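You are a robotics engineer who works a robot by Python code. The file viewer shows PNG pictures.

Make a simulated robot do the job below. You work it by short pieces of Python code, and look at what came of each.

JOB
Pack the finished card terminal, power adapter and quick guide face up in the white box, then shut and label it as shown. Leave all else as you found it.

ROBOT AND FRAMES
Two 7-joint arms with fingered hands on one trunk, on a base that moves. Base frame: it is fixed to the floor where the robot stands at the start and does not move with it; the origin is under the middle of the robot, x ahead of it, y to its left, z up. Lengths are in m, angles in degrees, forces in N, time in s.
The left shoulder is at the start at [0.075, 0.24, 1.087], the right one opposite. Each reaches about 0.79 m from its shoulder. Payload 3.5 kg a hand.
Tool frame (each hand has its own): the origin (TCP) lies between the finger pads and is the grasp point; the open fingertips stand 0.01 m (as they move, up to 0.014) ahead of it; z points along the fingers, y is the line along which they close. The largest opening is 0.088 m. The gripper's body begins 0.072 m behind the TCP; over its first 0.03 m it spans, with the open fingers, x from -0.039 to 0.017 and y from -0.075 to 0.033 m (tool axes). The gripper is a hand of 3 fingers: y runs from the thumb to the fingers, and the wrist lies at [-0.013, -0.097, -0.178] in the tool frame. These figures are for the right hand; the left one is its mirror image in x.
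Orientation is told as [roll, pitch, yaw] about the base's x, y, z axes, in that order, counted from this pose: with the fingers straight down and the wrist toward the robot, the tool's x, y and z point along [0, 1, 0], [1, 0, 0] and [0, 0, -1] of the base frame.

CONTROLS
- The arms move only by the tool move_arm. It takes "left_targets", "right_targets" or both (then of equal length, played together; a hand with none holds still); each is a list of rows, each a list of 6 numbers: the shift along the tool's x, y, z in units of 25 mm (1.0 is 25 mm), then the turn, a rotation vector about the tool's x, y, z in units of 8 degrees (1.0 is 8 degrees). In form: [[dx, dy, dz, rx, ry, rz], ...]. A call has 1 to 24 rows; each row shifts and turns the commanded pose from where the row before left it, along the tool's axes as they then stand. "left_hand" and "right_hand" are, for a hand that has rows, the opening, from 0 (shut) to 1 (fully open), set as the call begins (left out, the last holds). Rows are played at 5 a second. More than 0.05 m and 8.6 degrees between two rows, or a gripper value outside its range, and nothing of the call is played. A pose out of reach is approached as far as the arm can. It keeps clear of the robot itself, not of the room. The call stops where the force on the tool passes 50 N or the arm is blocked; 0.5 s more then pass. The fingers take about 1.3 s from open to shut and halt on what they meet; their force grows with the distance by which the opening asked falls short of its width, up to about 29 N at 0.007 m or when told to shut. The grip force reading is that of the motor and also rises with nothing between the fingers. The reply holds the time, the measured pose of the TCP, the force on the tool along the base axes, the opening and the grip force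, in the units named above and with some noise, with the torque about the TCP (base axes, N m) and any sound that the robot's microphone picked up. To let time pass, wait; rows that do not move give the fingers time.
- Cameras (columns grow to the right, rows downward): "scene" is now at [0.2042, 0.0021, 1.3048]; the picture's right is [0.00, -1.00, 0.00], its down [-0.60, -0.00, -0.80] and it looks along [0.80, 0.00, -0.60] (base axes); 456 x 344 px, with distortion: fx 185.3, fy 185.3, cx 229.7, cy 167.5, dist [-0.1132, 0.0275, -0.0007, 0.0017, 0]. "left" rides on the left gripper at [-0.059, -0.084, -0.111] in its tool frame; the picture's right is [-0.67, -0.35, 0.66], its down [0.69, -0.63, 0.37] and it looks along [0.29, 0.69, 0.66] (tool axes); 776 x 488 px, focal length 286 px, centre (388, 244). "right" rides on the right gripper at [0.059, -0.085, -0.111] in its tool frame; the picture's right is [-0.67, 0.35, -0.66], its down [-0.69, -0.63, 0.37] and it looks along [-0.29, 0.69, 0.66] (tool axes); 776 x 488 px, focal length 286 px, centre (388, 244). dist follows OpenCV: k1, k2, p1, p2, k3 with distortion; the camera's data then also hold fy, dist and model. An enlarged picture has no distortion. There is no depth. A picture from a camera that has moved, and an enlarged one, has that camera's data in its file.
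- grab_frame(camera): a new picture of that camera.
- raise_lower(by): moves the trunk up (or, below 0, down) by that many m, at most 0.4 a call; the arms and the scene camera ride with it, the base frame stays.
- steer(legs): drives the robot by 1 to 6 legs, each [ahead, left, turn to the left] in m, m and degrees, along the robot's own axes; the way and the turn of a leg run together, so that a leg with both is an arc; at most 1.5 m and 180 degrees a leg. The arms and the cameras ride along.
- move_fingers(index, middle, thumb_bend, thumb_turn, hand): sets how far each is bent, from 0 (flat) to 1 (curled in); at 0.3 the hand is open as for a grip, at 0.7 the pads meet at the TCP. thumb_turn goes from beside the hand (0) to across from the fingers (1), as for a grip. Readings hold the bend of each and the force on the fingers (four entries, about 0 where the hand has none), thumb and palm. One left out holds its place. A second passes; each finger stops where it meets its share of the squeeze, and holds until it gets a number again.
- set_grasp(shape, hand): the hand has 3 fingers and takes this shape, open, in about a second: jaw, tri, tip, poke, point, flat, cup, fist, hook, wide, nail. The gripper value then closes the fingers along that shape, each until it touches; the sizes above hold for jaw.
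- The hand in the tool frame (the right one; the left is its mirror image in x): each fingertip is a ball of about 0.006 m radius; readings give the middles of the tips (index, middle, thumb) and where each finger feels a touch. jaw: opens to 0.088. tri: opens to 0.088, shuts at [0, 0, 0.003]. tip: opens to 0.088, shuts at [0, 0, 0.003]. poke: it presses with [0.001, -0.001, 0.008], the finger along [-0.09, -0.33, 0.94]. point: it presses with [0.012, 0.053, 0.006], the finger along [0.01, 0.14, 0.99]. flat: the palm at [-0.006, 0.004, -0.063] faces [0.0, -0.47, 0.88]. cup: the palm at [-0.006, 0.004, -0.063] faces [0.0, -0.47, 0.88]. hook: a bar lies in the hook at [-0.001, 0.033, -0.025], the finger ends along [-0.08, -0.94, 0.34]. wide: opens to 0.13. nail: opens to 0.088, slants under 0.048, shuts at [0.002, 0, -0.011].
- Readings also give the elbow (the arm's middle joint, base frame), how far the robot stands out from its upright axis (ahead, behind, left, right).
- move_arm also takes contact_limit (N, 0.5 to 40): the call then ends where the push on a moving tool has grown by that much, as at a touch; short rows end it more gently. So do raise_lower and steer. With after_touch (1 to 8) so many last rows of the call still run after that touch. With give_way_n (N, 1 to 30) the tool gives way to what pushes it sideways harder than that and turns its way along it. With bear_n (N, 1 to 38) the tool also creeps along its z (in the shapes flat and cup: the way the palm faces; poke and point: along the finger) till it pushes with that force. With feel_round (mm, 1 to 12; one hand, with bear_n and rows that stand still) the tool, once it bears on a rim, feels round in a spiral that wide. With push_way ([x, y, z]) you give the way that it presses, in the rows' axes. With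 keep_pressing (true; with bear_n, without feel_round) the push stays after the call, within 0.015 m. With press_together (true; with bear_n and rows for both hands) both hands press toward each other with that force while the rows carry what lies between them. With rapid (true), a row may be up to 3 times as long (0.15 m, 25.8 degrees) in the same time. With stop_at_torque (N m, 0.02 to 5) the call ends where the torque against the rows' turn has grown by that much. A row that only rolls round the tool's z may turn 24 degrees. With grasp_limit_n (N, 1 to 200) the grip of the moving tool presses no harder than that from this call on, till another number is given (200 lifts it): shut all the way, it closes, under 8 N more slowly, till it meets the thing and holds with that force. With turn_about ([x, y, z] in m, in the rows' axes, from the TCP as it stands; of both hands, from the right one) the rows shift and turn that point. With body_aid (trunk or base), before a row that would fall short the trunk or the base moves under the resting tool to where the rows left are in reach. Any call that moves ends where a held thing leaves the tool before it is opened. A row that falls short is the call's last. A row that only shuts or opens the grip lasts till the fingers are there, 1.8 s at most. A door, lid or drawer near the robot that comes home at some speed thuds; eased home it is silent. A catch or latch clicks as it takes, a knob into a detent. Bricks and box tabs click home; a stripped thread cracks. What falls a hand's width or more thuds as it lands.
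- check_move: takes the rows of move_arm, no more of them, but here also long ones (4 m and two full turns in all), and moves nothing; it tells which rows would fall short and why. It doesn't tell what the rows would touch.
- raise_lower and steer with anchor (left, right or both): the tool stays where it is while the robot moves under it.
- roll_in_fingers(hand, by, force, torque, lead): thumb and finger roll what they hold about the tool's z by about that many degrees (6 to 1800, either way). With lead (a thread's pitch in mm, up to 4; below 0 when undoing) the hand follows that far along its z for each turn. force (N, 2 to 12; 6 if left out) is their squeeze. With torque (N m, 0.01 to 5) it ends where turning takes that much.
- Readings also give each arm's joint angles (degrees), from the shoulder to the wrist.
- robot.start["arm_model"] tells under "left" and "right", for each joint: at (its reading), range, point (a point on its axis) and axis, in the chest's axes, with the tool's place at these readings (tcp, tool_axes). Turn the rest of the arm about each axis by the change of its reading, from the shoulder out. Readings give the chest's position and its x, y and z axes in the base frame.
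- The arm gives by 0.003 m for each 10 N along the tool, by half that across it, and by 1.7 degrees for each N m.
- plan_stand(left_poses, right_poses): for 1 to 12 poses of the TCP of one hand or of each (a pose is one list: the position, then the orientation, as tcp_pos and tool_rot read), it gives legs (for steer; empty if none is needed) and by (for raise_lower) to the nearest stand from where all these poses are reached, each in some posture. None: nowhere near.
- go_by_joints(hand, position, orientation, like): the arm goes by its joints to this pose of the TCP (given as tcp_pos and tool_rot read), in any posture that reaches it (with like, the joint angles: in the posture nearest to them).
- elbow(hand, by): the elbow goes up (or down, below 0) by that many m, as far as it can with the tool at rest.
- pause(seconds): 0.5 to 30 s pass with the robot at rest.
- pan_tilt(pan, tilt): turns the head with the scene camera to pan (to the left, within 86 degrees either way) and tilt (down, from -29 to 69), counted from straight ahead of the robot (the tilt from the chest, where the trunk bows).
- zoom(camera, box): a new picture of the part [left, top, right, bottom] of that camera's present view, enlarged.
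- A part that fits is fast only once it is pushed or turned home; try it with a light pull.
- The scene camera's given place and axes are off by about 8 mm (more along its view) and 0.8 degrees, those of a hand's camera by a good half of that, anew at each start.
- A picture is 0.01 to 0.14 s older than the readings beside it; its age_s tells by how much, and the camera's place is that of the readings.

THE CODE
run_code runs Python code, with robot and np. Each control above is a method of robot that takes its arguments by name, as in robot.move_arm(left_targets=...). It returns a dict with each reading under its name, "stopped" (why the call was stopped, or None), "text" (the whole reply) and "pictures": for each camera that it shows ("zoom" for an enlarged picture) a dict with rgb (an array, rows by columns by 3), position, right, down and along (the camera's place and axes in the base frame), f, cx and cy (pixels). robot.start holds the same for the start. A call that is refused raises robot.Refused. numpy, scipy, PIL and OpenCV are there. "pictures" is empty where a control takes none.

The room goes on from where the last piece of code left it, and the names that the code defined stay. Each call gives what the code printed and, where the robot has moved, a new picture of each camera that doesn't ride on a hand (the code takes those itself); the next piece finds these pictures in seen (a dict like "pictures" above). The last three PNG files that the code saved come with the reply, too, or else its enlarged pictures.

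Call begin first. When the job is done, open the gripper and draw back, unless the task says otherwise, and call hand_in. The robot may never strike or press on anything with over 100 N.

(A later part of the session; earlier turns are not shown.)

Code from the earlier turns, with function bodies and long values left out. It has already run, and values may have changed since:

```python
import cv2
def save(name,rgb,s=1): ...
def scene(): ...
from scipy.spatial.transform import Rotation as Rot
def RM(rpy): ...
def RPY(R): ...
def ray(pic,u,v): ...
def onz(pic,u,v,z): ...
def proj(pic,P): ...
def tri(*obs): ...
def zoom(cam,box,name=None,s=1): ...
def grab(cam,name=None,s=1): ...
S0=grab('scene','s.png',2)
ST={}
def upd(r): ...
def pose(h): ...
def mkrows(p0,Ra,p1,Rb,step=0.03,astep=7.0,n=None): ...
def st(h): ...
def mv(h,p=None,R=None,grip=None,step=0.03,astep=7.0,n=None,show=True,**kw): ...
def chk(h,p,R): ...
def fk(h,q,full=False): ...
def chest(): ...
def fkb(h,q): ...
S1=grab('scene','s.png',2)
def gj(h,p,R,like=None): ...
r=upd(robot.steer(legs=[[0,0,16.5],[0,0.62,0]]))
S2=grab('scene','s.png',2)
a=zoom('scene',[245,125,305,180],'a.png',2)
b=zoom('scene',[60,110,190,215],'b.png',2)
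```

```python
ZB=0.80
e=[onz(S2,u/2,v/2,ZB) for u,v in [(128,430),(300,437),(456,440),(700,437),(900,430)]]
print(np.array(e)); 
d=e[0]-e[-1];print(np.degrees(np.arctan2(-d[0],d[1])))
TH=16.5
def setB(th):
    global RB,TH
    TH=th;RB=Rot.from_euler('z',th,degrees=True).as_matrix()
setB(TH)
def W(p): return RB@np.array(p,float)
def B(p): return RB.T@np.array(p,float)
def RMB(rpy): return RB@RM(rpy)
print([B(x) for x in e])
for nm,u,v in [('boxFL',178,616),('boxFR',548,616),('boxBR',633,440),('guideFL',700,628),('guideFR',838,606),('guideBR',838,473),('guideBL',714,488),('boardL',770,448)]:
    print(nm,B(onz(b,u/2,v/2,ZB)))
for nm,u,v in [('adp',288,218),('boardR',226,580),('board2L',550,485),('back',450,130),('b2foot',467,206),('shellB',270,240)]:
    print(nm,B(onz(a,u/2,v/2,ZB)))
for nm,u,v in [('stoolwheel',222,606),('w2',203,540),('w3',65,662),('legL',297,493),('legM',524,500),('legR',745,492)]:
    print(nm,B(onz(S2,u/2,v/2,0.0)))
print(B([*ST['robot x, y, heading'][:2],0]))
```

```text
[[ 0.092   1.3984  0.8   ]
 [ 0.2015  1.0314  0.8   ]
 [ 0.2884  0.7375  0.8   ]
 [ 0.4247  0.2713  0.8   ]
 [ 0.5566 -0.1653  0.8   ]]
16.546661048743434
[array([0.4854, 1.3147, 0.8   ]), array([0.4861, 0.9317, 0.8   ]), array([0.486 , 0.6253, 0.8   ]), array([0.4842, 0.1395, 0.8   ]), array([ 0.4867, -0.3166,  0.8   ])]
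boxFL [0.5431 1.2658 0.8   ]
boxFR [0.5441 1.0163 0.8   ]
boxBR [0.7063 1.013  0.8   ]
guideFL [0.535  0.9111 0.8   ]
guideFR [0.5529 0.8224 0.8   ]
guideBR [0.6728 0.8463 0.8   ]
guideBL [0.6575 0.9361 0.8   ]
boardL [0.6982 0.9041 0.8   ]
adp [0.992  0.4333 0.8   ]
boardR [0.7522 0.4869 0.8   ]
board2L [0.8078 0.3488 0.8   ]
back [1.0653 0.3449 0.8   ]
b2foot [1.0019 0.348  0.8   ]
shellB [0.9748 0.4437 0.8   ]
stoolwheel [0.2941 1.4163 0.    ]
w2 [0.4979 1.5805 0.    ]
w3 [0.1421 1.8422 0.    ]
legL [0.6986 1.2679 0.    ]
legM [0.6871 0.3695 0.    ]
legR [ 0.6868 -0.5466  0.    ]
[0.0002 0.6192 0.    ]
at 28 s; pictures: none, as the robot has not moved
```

```python
def T(*o):
    P,e=tri(*o);return B(P),e
print(T((S2,160,112.5),(S0,77.5,124.5)),T((S2,255,105.5),(S0,151,116)))
print(T((S2,286,101),(S0,187,110)),T((S2,369.5,102.5),(S0,285.5,104.5)))
print('ring',T((S2,390,204.5),(S0,284,236),(S1,335.5,273.5)))
def base(): 
    x,y,h=ST['robot x, y, heading'];return B([x,y,0])[:2],h-TH
def drive(a,l,th=0,**kw):
    (a0,l0),h=base();d=Rot.from_euler('z',-h,degrees=True).as_matrix()[:2,:2]@np.array([a-a0,l-l0])
    r=upd(robot.steer(legs=[[float(d[0]),float(d[1]),float(th-h)]],**kw));print('base',base(),r['stopped']);return r
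drive(0.12,0.27)
robot.pan_tilt(pan=0,tilt=42)
S3=grab('scene','s.png',2)
```

```text
(array([0.8548, 0.9267, 1.0576]), [0.0007, 0.0007]) (array([0.8959, 0.5081, 1.0646]), [0.0034, 0.0034])
(array([0.9513, 0.3555, 1.0642]), [0.0033, 0.0033]) (array([ 0.9524, -0.0654,  1.0728]), [0.0029, 0.0029])
ring (array([ 0.5321, -0.0581,  0.8174]), [0.0015, 0.0023, 0.0015])
base (array([0.1181, 0.2725]), -0.3000000000000007) None
at 31 s; pictures: scene, s.png
```

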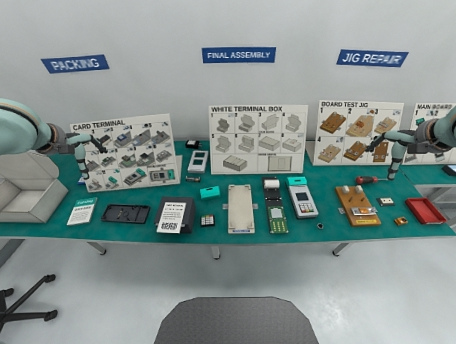

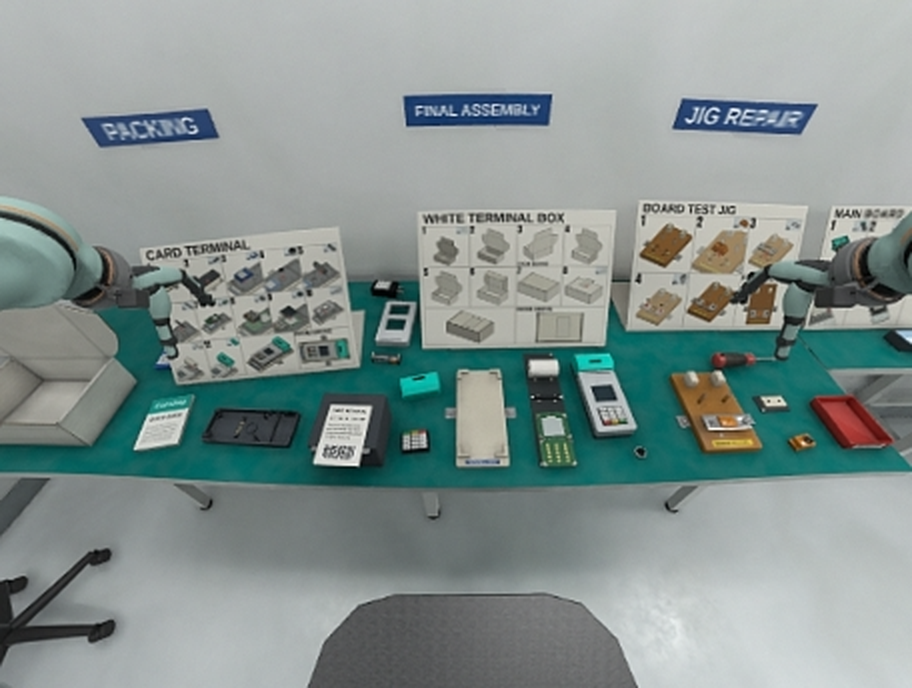

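```python
Zt=zoom('scene',[265,168,340,228],'a.png',2)
Za=zoom('scene',[165,130,225,175],'b.png',2)
Zl=zoom('scene',[145,190,210,240],'c.png',2)
```

```text
at 31 s; pictures: a.png, b.png, c.png
```

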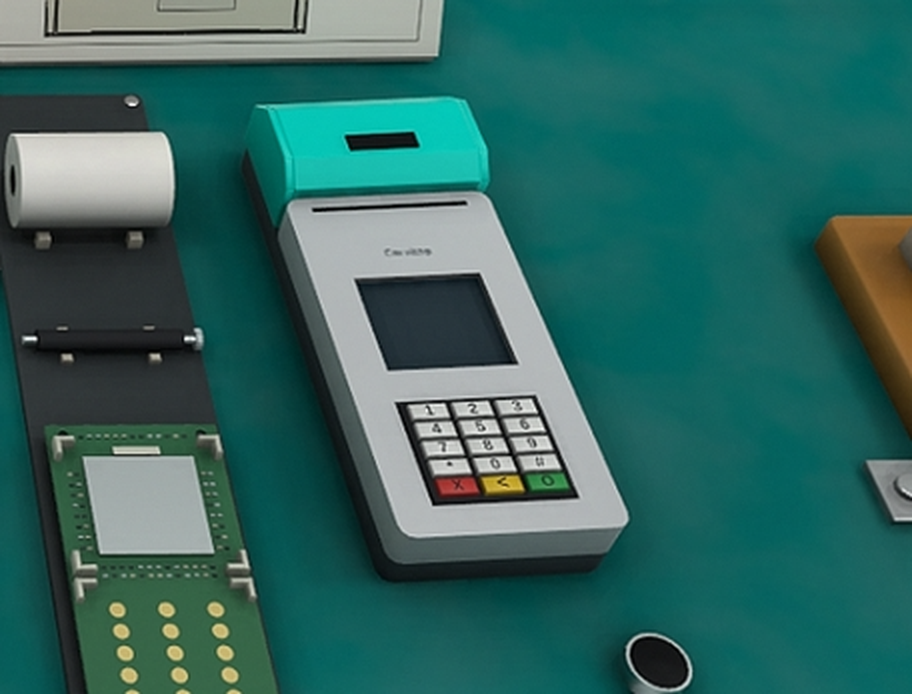

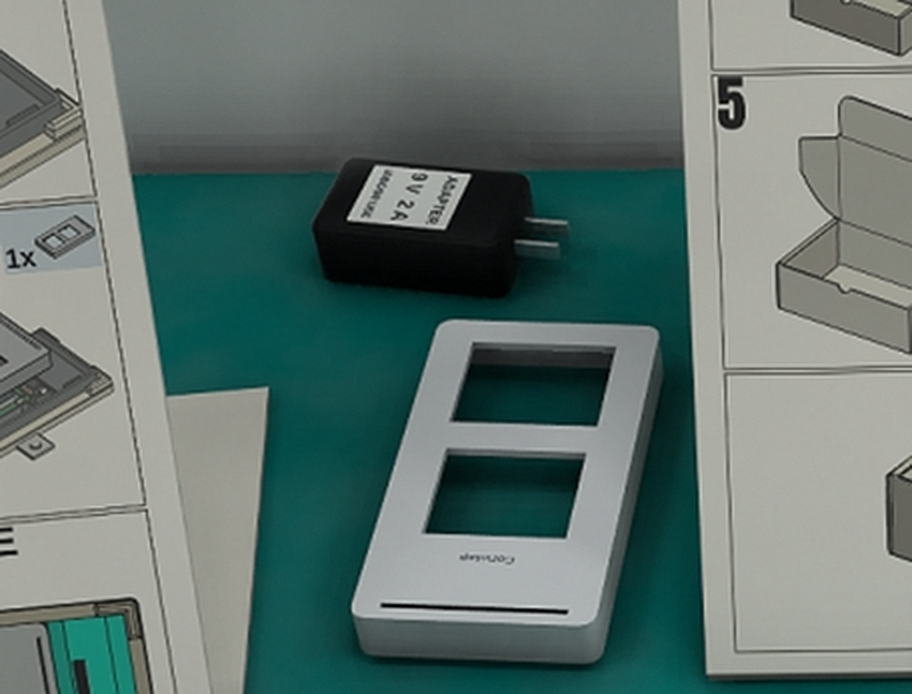

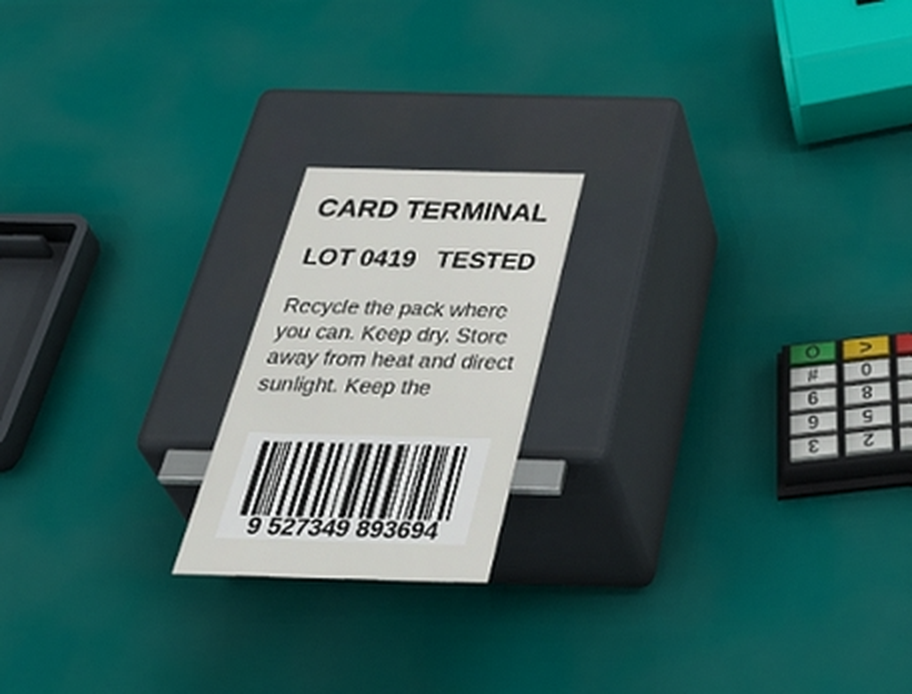

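```python
def bp(h):
    p,R=pose(h);return B(p),RPY(RB.T@R)
def st(h):
    p,e=bp(h)
    print(h,'B',p,'rpy',e.round(1),'F',B(ST[h+'_wrist_force']).round(1),'gap',ST[h+'_finger_gap'],'gf',ST[h+'_gripper_force'],'j',np.round(ST[h+'_joint angles']).astype(int),'stop',ST['stopped'])
def mb(h,p=None,rpy=None,**kw):
    return mv(h,None if p is None else W(p),None if rpy is None else (RMB(rpy) if np.ndim(rpy)==1 else RB@rpy),**kw)
def cb(h,p,rpy): print(chk(h,W(p),RMB(rpy) if np.ndim(rpy)==1 else RB@rpy))
for nm,u,v,z in [('FLb',378,580,0.8),('FRb',600,573,0.8),('FLt',400,538,0.835),('FRt',632,528,0.835),('BLb',240,172,0.8)]:
    print(nm,B(onz(Zt,u/2,v/2,z)))
drive(0.18,0.2)
st('right')
cb('right',[0.66,-0.01,1.02],[0,0,90])
```

```text
FLb [0.5682 0.0145 0.8   ]
FRb [ 0.5704 -0.0612  0.8   ]
FLt [0.5643 0.0177 0.835 ]
FRt [ 0.5674 -0.0586  0.835 ]
BLb [0.7453 0.0226 0.8   ]
base (array([0.1789, 0.1963]), -0.10000000000000142) None
right B [ 0.5992 -0.177   1.1183] rpy [ 0.1  0.  -0.2] F [-0.5 -0.7 -0.5] gap 0.0878 gf 0.0 j [ 16  90   4 124 101 -88  66] stop None
every row is in reach
right fingertips at the last pose, as now bent (base frame): [[0.614, 0.226, 1.02], [0.627, 0.231, 1.019], [0.647, 0.132, 1.021]]
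at 33 s; pictures: scene
```

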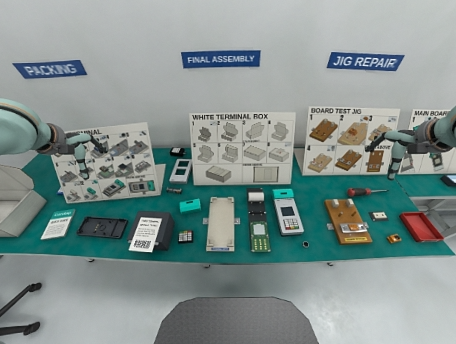

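```python
mb('right',[0.66,-0.04,1.05],[0,0,90])
Ra=grab('right','a.png',1.5)
mb('right',[0.66,-0.02,0.94],[0,0,90])
Rb=grab('right','b.png',1.5)
print(ST['chest position'],ST['trunk travel left (down, up)'])
```

```text
right B [ 0.6581 -0.0374  1.0514] rpy [ 0.   0.  90.3] F [ 0.6 -0.2 -1.1] gap 0.0878 gf 0.1 j [  50   54  -23   90  135 -112  -17] stop None
right B [ 0.659  -0.0191  0.9392] rpy [ 0.   0.  90.2] F [ 0.7 -0.2 -0.8] gap 0.0878 gf 0.0 j [  40   43  -22   86  119 -105  -28] stop None
[0.1063, 0.237, 1.2253] [-0.3, 0.154]
at 38 s; pictures: scene, a.png, b.png
```

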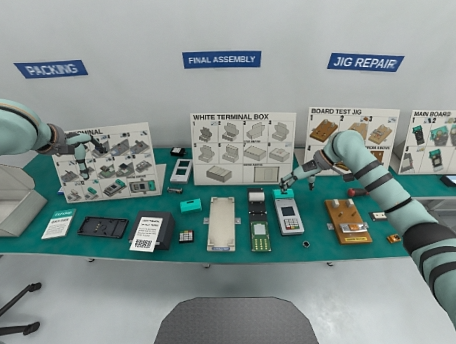

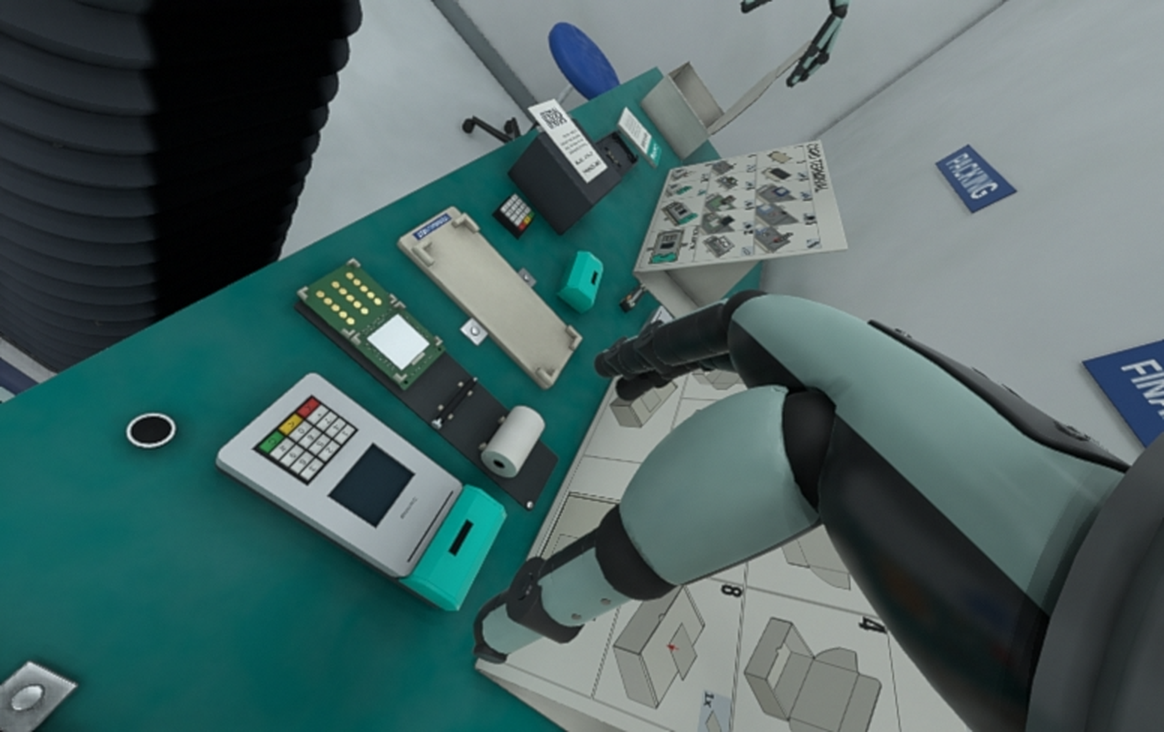

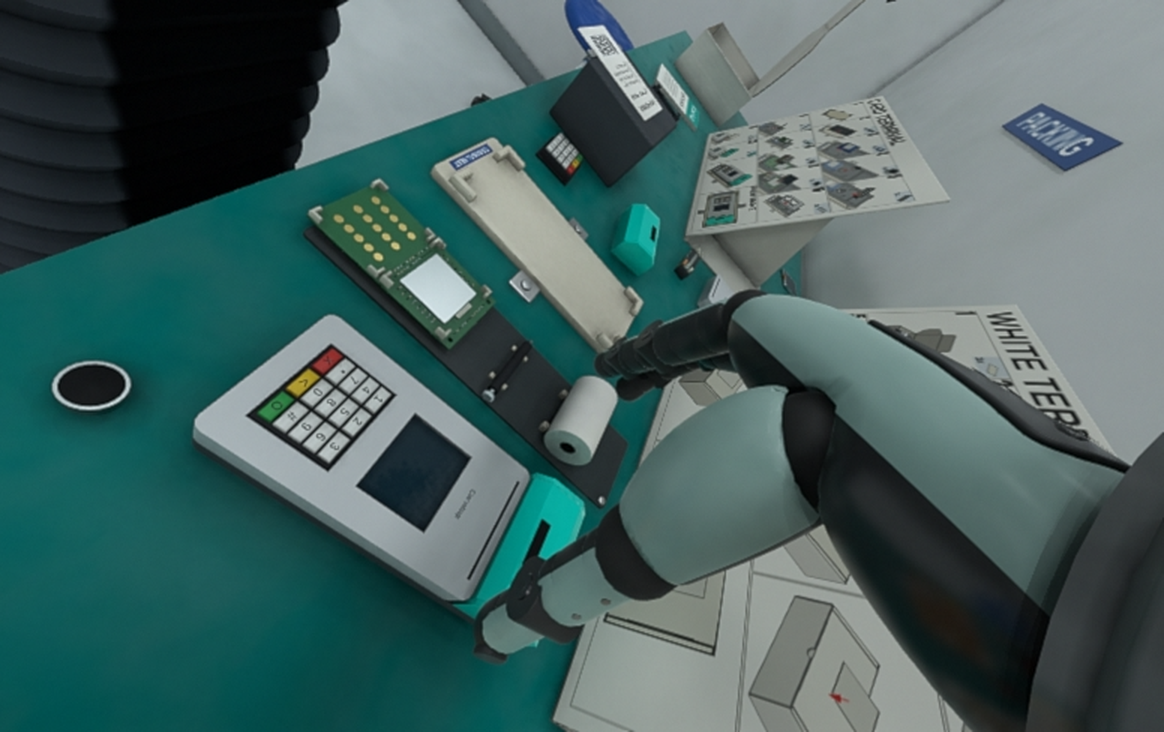

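```python
for (a1,b1,c1) in [((330,491),(357,485),(519,364)),((373,444),(415,413),(387,370)),((415,475),(472,457),(356,279)),((376,527),(424,532),(481,275))]:
    o=[(Ra,a1[0]/1.5,a1[1]/1.5),(Rb,b1[0]/1.5,b1[1]/1.5),(Zt,c1[0]/2,c1[1]/2)]
    print(T(*o[:2]),T(*o))
def projN(pic,P):
    q=P-pic['position'];z=q@pic['along'];x=(q@pic['right'])/z;y=(q@pic['down'])/z
    if pic.get('dist') is not None and np.any(pic['dist']):
        k1,k2,p1,p2,k3=pic['dist'];r2=x*x+y*y;s=1+k1*r2+k2*r2**2+k3*r2**3
        x,y=x*s+2*p1*x*y+p2*(r2+2*x*x),y*s+p1*(r2+2*y*y)+2*p2*x*y
    u=pic['cx']+pic['f']*x;v=pic['cy']+pic.get('fy',pic['f'])*y
    u[z<=0]=-1e4
    return u,v
def ortho(pic,ar,lr,z,res=0.0004,grid=0.02):
    aa=np.arange(ar[1],ar[0],-res);ll=np.arange(lr[1],lr[0],-res)
    A,L=np.meshgrid(aa,ll,indexing='ij')
    P=np.stack([A,L,np.full_like(A,z)],-1)@RB.T
    u,v=projN(pic,P)
    im=cv2.remap(pic['rgb'],u.astype('f4'),v.astype('f4'),cv2.INTER_CUBIC)
    im=np.ascontiguousarray(im);ov=im.copy()
    for a in np.arange(np.ceil(ar[0]/grid)*grid,ar[1],grid):
        y=int(round((ar[1]-a)/res));cv2.line(ov,(0,y),(im.shape[1],y),(255,255,0),1);cv2.putText(im,'%.2f'%a,(0,y-2),0,0.4,(255,60,60),1);cv2.putText(ov,'%.2f'%a,(0,y-2),0,0.4,(255,60,60),1)
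    for l in np.arange(np.ceil(lr[0]/grid)*grid,lr[1],grid):
        x=int(round((lr[1]-l)/res));cv2.line(ov,(x,0),(x,im.shape[0]),(255,255,0),1);cv2.putText(im,'%.2f'%l,(x+1,10),0,0.4,(255,60,60),1);cv2.putText(ov,'%.2f'%l,(x+1,10),0,0.4,(255,60,60),1)
    return cv2.addWeighted(im,0.7,ov,0.3,0)
save('a.png',np.hstack([ortho(p,(0.53,0.79),(-0.1,0.06),0.836) for p in (Ra,Rb,Zt)]))
```

```text
(array([ 0.629 , -0.0255,  0.7889]), [0.0004, 0.0004]) (array([ 0.625 , -0.0396,  0.8405]), [0.0007, 0.0023, 0.0021])
(array([0.6234, 0.0029, 0.8379]), [0.0015, 0.0015]) (array([0.6246, 0.0044, 0.8367]), [0.0012, 0.0026, 0.0028])
(array([0.6625, 0.0061, 0.8343]), [0.0013, 0.0013]) (array([0.663 , 0.0057, 0.8369]), [0.0013, 0.0022, 0.0025])
(array([ 0.6667, -0.0348,  0.8211]), [0.0003, 0.0003]) (array([ 0.6637, -0.0389,  0.8381]), [0.0006, 0.0021, 0.0025])
at 38 s; pictures: a.png
```

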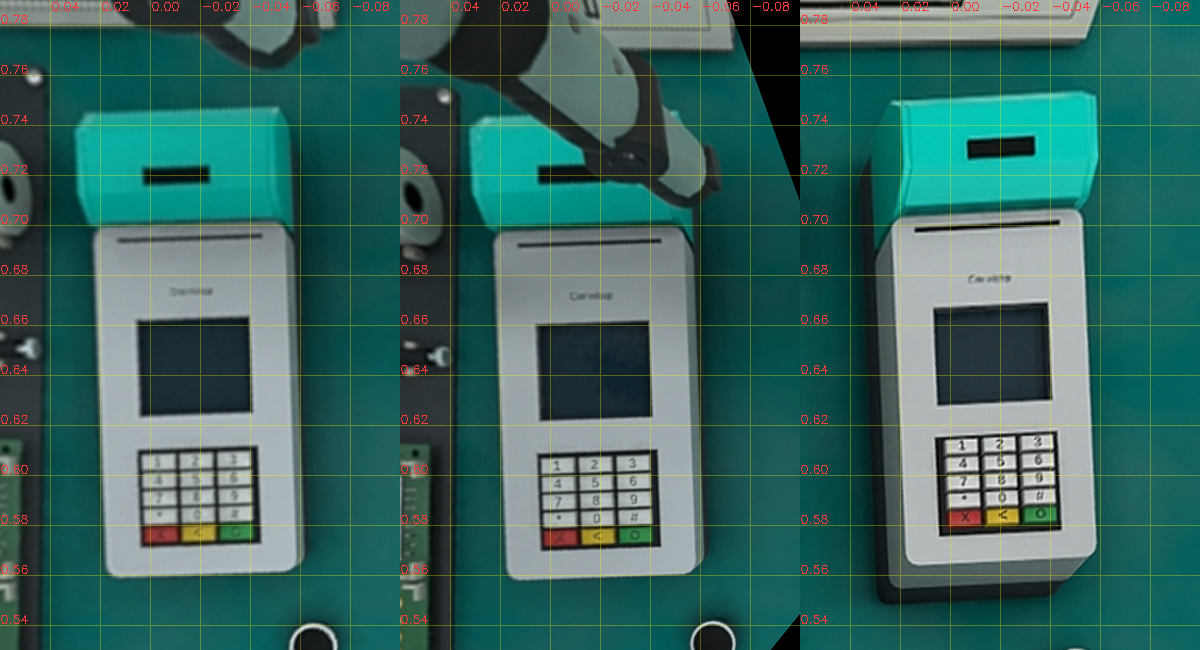

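```python
mb('right',[0.655,-0.017,0.88],[0,0,92.3])
mb('right',[0.655,-0.017,0.85],[0,0,92.3],contact_limit=4)
Rc=grab('right','a.png',1.5)
robot.pan_tilt(pan=-22,tilt=45)
S4=grab('scene')
u,v=proj(S4,W([0.655,-0.017,0.85]))
z=zoom('scene',[u-40,v-30,u+40,v+30],'b.png',2)
```

```text
right B [ 0.6555 -0.0179  0.8798] rpy [ 0.   0.2 91.9] F [-0.3  0.5 -0.4] gap 0.0878 gf 0.0 j [  36   38  -22   80  113 -104  -37] stop None
right B [ 0.6541 -0.017   0.8497] rpy [ 0.1  0.2 92.3] F [-0.2 -0.2  0.4] gap 0.0878 gf 0.0 j [  35   35  -22   76  110 -102  -42] stop None
at 41 s; pictures: scene, a.png, b.png
```

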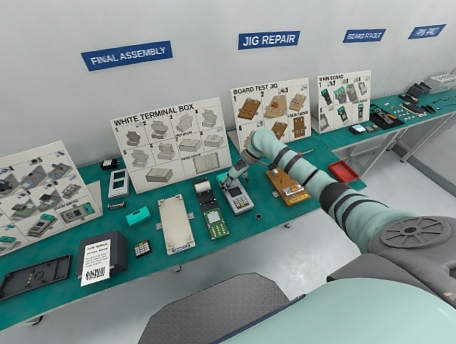

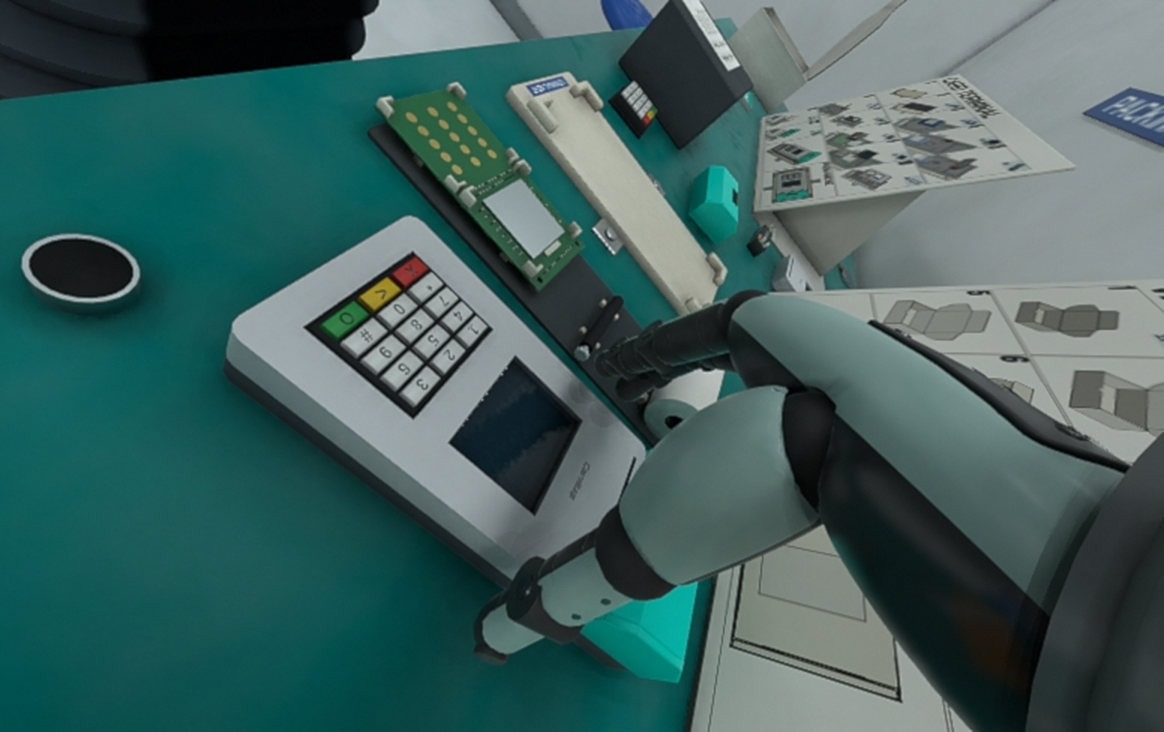

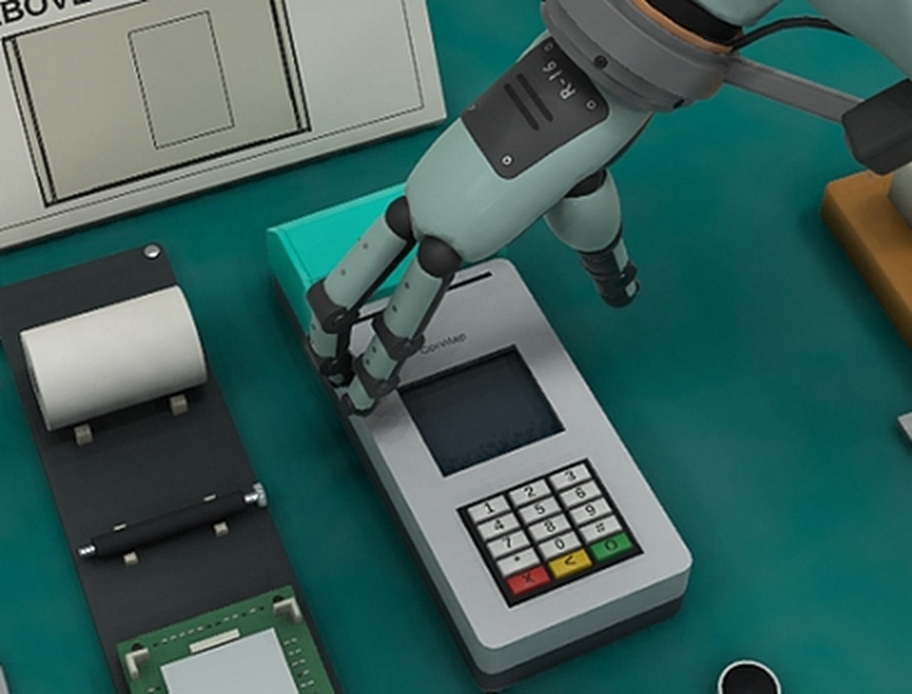

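```python
save('a.png',ortho(Rc,(0.53,0.79),(-0.1,0.06),0.836))
r=mb('right',[0.655,-0.017,0.80],[0,0,92.3],contact_limit=3,step=0.004)
print(r['text'])
```

```text
right B [ 0.6565 -0.0162  0.8281] rpy [ 0.  -0.2 92.4] F [0.1 2.1 0.6] gap 0.0861 gf 0.1 j [  34   33  -22   72  108 -100  -47] stop stopped in row 8 (right hand): the force on the tool changed by as much as was asked; the commanded pose now lies on the row's line, as far along as the tool got
t: 43.3
left_tcp_pos: [0.4381, 0.7211, 1.1069]
left_tool_rot: [-0.2, 0.0, 16.5]
left_wrist_force: [0.6, 0.0, 0.5]
left_torque: [-0.03, 0.04, 0.02]
left_finger_gap: 0.0875
left_gripper_force: 0.1
left_shape: jaw
left_bend: [0.3, 0.3, 0.3, 0.97]
left_finger forces: [0.0, 0.1, 0.1, 0.0, 0.1, 0.1]
left_fingertips: [[-0.0047, 0.0489, 0.0018], [0.0085, 0.0502, 0.0025], [-0.0002, -0.0504, 0.0012]]
left_joint angles: [33.8, 96.6, -21.7, 119.9, 97.1, -74.4, 63.3]
left_elbow: [0.0595, 0.7767, 1.2707]
right_tcp_pos: [0.6341, 0.1709, 0.8281]
right_tool_rot: [0.0, -0.2, 108.9]
right_wrist_force: [-0.5, 2.0, 0.6]
right_torque: [0.02, -0.01, -0.03]
right_finger_gap: 0.0861
right_gripper_force: 0.1
right_shape: jaw
right_bend: [0.3, 0.3, 0.3, 0.97]
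right_finger forces: [2.1, 0.0, 0.0, 0.1, 0.1, 0.0]
right_fingertips: [[0.0054, 0.0503, 0.0021], [-0.0089, 0.0504, 0.0029], [-0.0005, -0.0505, 0.0009]]
right_touch: [[0.0064, 0.0446, -0.003], -, -]
right_joint angles: [34.3, 33.2, -21.5, 72.3, 107.5, -99.5, -46.6]
right_elbow: [0.4244, -0.0598, 1.0198]
right joints allow a turn about the tool's z of: [150.0, -180.0]
trunk travel left (down, up): [-0.3, 0.154]
robot x, y, heading: [0.1154, 0.2392, 16.4]
stands out: [0.555, 0.24, 0.603, 0.449]
chest position: [0.1065, 0.2374, 1.2249]
chest axes: [[0.9571, 0.2818, -0.0668], [-0.2825, 0.9593, -0.0008], [0.0639, 0.0196, 0.9978]]
head pan, tilt: [-22.0, 44.9]
stopped in row 8 (right hand): the force on the tool changed by as much as was asked; the commanded pose now lies on the row's line, as far along as the tool got
at 43 s; pictures: scene, a.png
```

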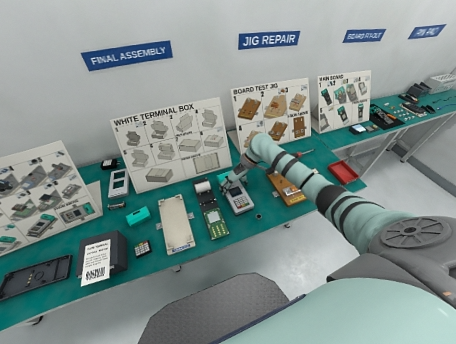

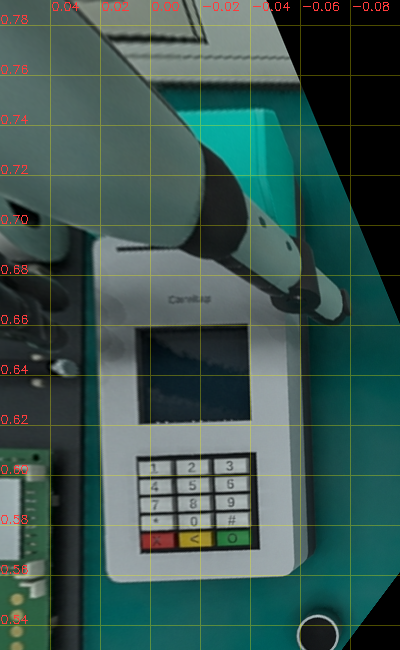

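```python
mb('right',[0.655,-0.0125,0.83],[0,0,92.3])
r=mb('right',[0.655,-0.0125,0.795],[0,0,92.3],contact_limit=3,step=0.004)
print(r.get('right_touch'),r['right_finger forces'])
```

```text
right B [ 0.6542 -0.014   0.8301] rpy [-0.  -0.1 92.4] F [0.7 0.9 0.1] gap 0.085 gf 0.2 j [ 34  33 -22  73 108 -99 -46] stop None
right B [ 0.6545 -0.012   0.8099] rpy [ 0.  -0.2 92.4] F [-0.4  1.9  0.6] gap 0.0841 gf 0.0 j [ 34  31 -22  70 105 -98 -50] stop stopped in row 7 (right hand): the force on the tool changed by as much as was asked; the commanded pose now lies on the row's line, as far along as the tool got
[[0.0074, 0.0392, -0.0214], None, [0.0016, -0.0363, -0.0225]] [2.5, 0.0, 0.1, 0.1, 0.7, 0.0]
at 46 s; pictures: scene
```

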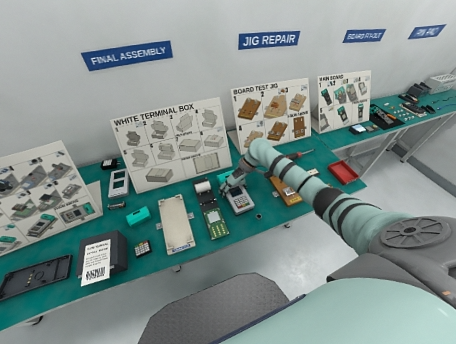

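```python
def fs(h):
    print(' touch',ST.get(h+'_touch'),'ff',ST[h+'_finger forces'],'tips',ST[h+'_fingertips'],'bend',ST[h+'_bend'],'tq',ST[h+'_torque'])
def upd(r):
    for h in('left','right'): ST.pop(h+'_touch',None)
    for k,v in r.items():
        if k not in('pictures','text'): ST[k]=v
    ST['_text']=r.get('text')
    ex=[l for l in r.get('text','').split('\n') if any(w in l.lower() for w in('sound','heard','click','thud','crack'))]
    if ex: print('!!',ex)
    return r
def hand(h,g,n=2,**kw):
    r=upd(robot.move_arm(**{h+'_targets':[[0]*6]*n,h+'_hand':g},**kw));st(h);fs(h);return r
mb('right',[0.654,-0.011,0.819],[0,0,92.3])
r=hand('right',0.0,n=5)
Rd=grab('right','a.png',1.5)
```

```text
right B [ 0.6546 -0.0114  0.8189] rpy [-0.2  0.5 92. ] F [-0.4  1.6 -0.9] gap 0.0787 gf 0.1 j [ 34  32 -22  72 105 -98 -47] stop None
right B [ 0.6543 -0.0124  0.8185] rpy [-0.1  0.1 92. ] F [-0.8 -4.1  1.6] gap 0.0731 gf 28.7 j [ 34  32 -22  72 106 -98 -47] stop None
 touch [[0.0045, 0.0359, -0.012], [-0.0095, 0.0359, 0.0028], [0.0012, -0.0392, -0.0087]] ff [20.5, 9.6, 0.0, 0.0, 33.7, 0.1] tips [[0.0042, 0.04, 0.0048], [-0.009, 0.0385, 0.0028], [-0.0002, -0.0434, 0.0031]] bend [0.38, 0.4, 0.36, 0.98] tq [0.04, -0.01, 0.0]
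at 49 s; pictures: scene, a.png
```

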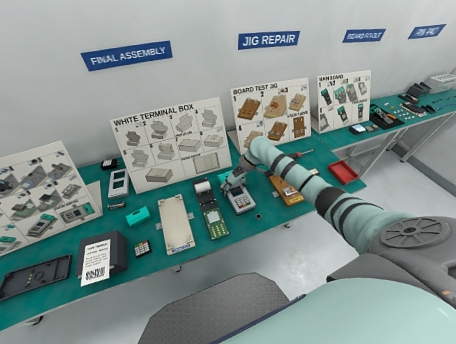

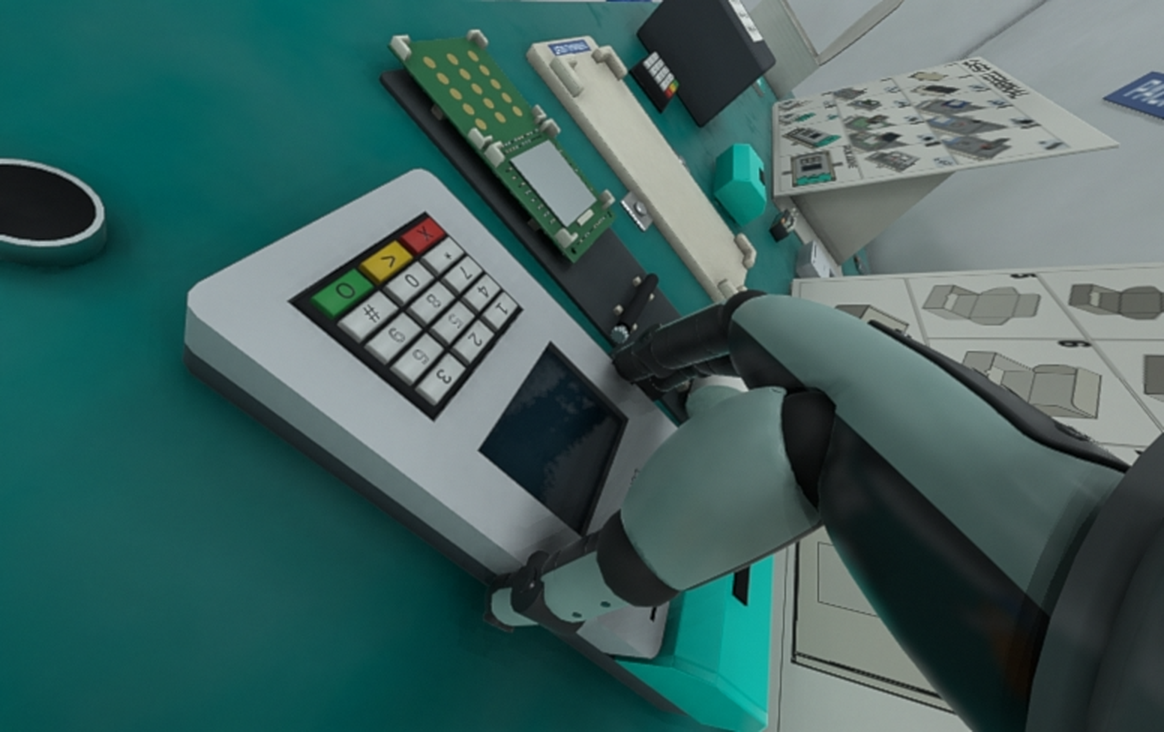

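```python
mb('right',[0.654,-0.0135,0.84],[0,0,92.3],step=0.005)
r=upd(robot.pause(seconds=1));st('right');fs('right')
Re=grab('right','a.png',1.5)
```

```text
right B [ 0.6539 -0.0123  0.8396] rpy [-0.1  0.2 92.5] F [-0.2 -0.1 -3.1] gap 0.0731 gf 28.9 j [  34   34  -22   76  108 -100  -44] stop None
right B [ 0.6539 -0.0123  0.8396] rpy [-0.2  0.2 92.5] F [-0.   0.6 -3.5] gap 0.0731 gf 29.4 j [  34   34  -22   76  108 -100  -44] stop None
 touch [[0.0064, 0.0362, -0.0127], [-0.0094, 0.0357, 0.0025], [0.0, -0.0396, -0.0074]] ff [20.1, 10.9, 0.1, 0.1, 31.9, 0.0] tips [[0.0056, 0.0401, 0.0046], [-0.009, 0.0385, 0.0028], [-0.0002, -0.0434, 0.0031]] bend [0.38, 0.4, 0.37, 0.98] tq [0.0, 0.02, -0.01]
at 52 s; pictures: scene, a.png
```

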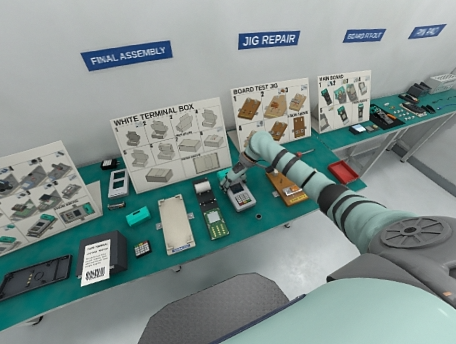

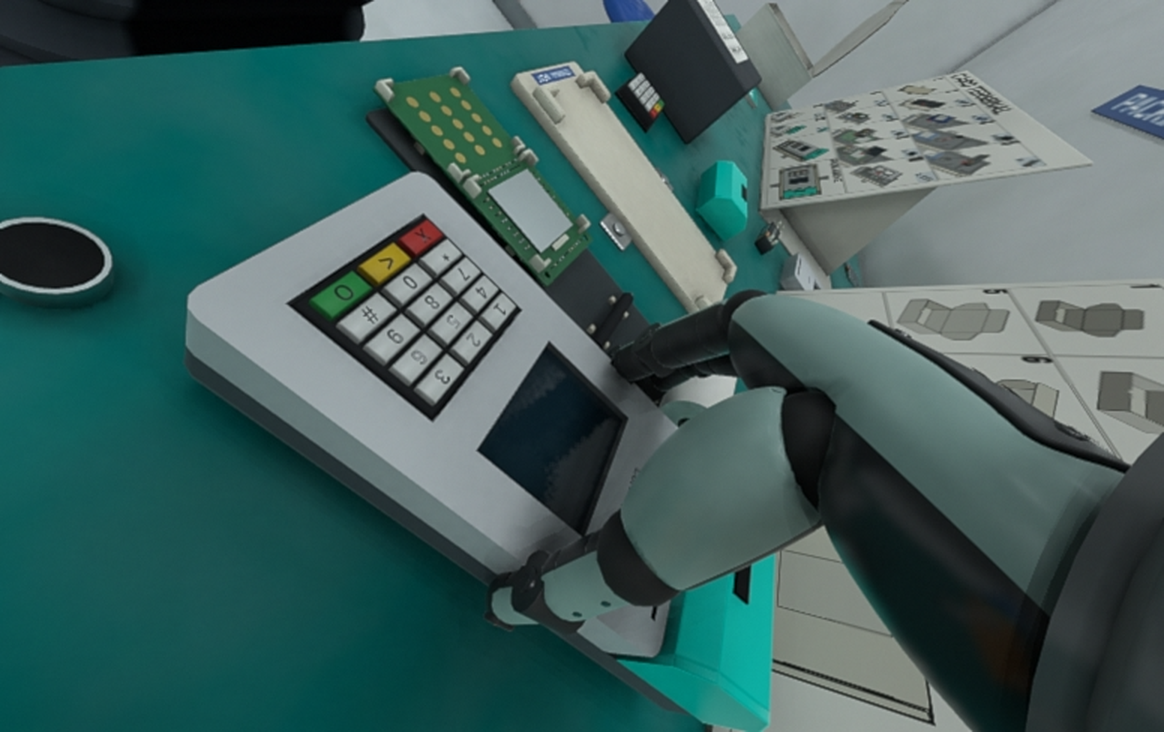

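```python
mb('right',[0.64,-0.0135,0.99],[0,0,92.3],step=0.015)
mb('right',[0.60,0.03,1.0],[0,0,20],step=0.015,astep=4)
fs('right')
mb('left',[0.55,0.6,1.12],[0,0,0])
drive(0.16,0.85)
fs('right')
robot.pan_tilt(pan=35,tilt=55)
S5=grab('scene','s.png',2)
```

```text
right B [ 0.6392 -0.0144  0.9922] rpy [ 0.2  0.2 92.3] F [-0.4 -0.7 -4.2] gap 0.0736 gf 29.6 j [  43   49  -23   94  127 -108  -20] stop None
right B [0.601  0.0317 0.9985] rpy [ 0.2 -0.1 19.9] F [-0.4  0.1 -3.7] gap 0.0735 gf 29.0 j [  35   50  -30  130   75 -104   74] stop None
 touch [[0.0064, 0.0358, -0.0112], [-0.0087, 0.0359, 0.0036], [-0.0003, -0.0389, -0.0065]] ff [20.2, 11.3, 0.0, 0.0, 32.6, 0.1] tips [[0.0053, 0.0407, 0.0039], [-0.0085, 0.0396, 0.0041], [0.0003, -0.0414, 0.0026]] bend [0.37, 0.39, 0.37, 0.98] tq [-0.01, -0.02, 0.04]
left B [0.549  0.5976 1.1202] rpy [0. 0. 0.] F [-0.5  0.1 -0.3] gap 0.0875 gf 0.1 j [ 31 134 -36 130 108 -35  43] stop None
base (array([0.1566, 0.8509]), -0.3999999999999986) None
 touch [[0.0061, 0.0358, -0.0109], [-0.0084, 0.0357, 0.0039], [0.0001, -0.0388, -0.0064]] ff [20.1, 11.2, 0.0, 0.0, 32.5, 0.0] tips [[0.0053, 0.0407, 0.0039], [-0.0085, 0.0396, 0.0041], [0.0003, -0.0414, 0.0026]] bend [0.37, 0.39, 0.37, 0.98] tq [-0.01, 0.0, -0.03]
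at 66 s; pictures: scene, s.png
```

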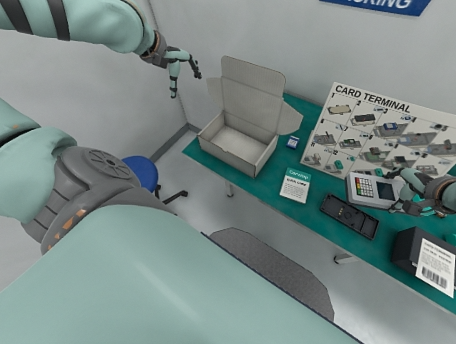

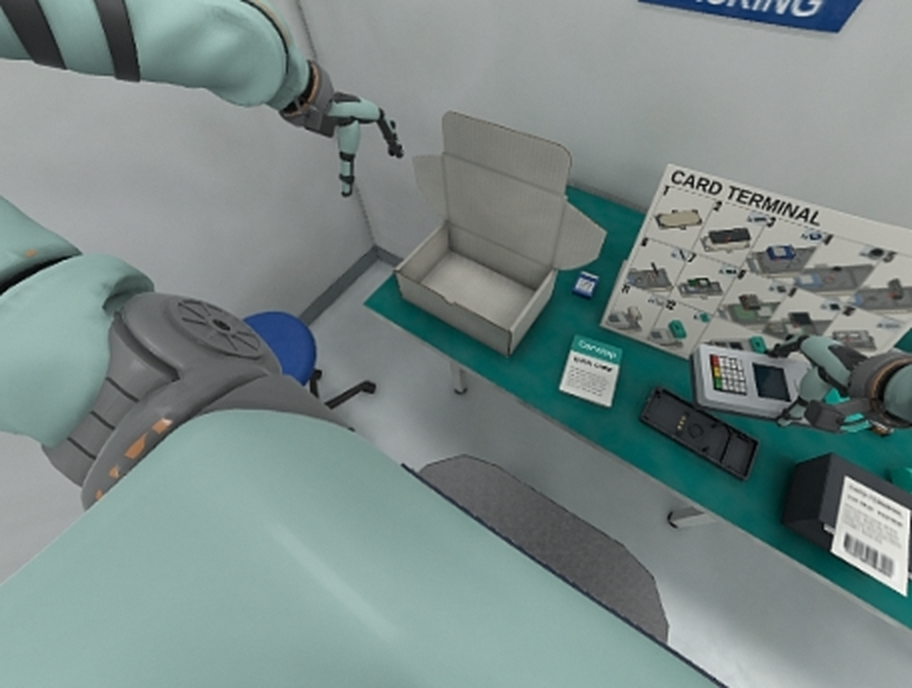

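```python
Zb5=zoom('scene',[180,45,320,185],'a.png',2.5)
print(Zb5['rgb'].shape)
L5=grab('left','b.png',1.5)
print(B(onz(S5,368/2,388/2,0.025)),B(onz(S2,218/2,606/2,0.025)))
for z in (0.45,0.5,0.55,0.6): print(z,B(onz(S5,315/2,352/2,z)),B(onz(S5,290/2,313/2,z)),B(onz(S2,103/2,525/2,z)),B(onz(S2,60/2,493/2,z)),B(onz(S2,60/2,600/2,z)))
for z in (0.2,0.3,0.4): print(z,B(onz(S2,315/2,687/2,z))-[0,0.6192,0],B(onz(S2,632/2,687/2,z))-[0,0.6192,0],B(onz(S2,456/2,612/2,z)),B(onz(S5,465/2,456/2,z))-[0.1566,0.851,0],B(onz(S2,357/2,622/2,z))-[0,0.6192,0])
```

```text
(347, 456, 3)
[0.5004 1.5953 0.025 ] [0.2902 1.416  0.025 ]
0.45 [0.4183 1.5985 0.45  ] [0.4734 1.7812 0.45  ] [0.3979 1.5799 0.45  ] [0.477  1.7739 0.45  ] [0.2347 1.5613 0.45  ]
0.5 [0.4095 1.5618 0.5   ] [0.4617 1.7349 0.5   ] [0.3836 1.5309 0.5   ] [0.4587 1.715  0.5   ] [0.2287 1.5132 0.5   ]
0.55 [0.4006 1.525  0.55  ] [0.4499 1.6886 0.55  ] [0.3693 1.4818 0.55  ] [0.4404 1.656  0.55  ] [0.2227 1.4651 0.55  ]
0.6 [0.3918 1.4883 0.6   ] [0.4382 1.6424 0.6   ] [0.355  1.4328 0.6   ] [0.422  1.5971 0.6   ] [0.2167 1.417  0.6   ]
0.2 [0.1056 0.3675 0.2   ] [ 0.1091 -0.4389  0.2   ] [0.2831 0.6285 0.2   ] [0.3098 0.2335 0.2   ] [0.252  0.2836 0.2   ]
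0.3 [0.1066 0.3375 0.3   ] [ 0.1097 -0.4035  0.3   ] [0.2697 0.6276 0.3   ] [0.2918 0.2179 0.3   ] [0.2411 0.2604 0.3   ]
0.4 [0.1075 0.3075 0.4   ] [ 0.1104 -0.368   0.4   ] [0.2562 0.6267 0.4   ] [0.2738 0.2024 0.4   ] [0.2301 0.2372 0.4   ]
at 66 s; pictures: a.png, b.png
```

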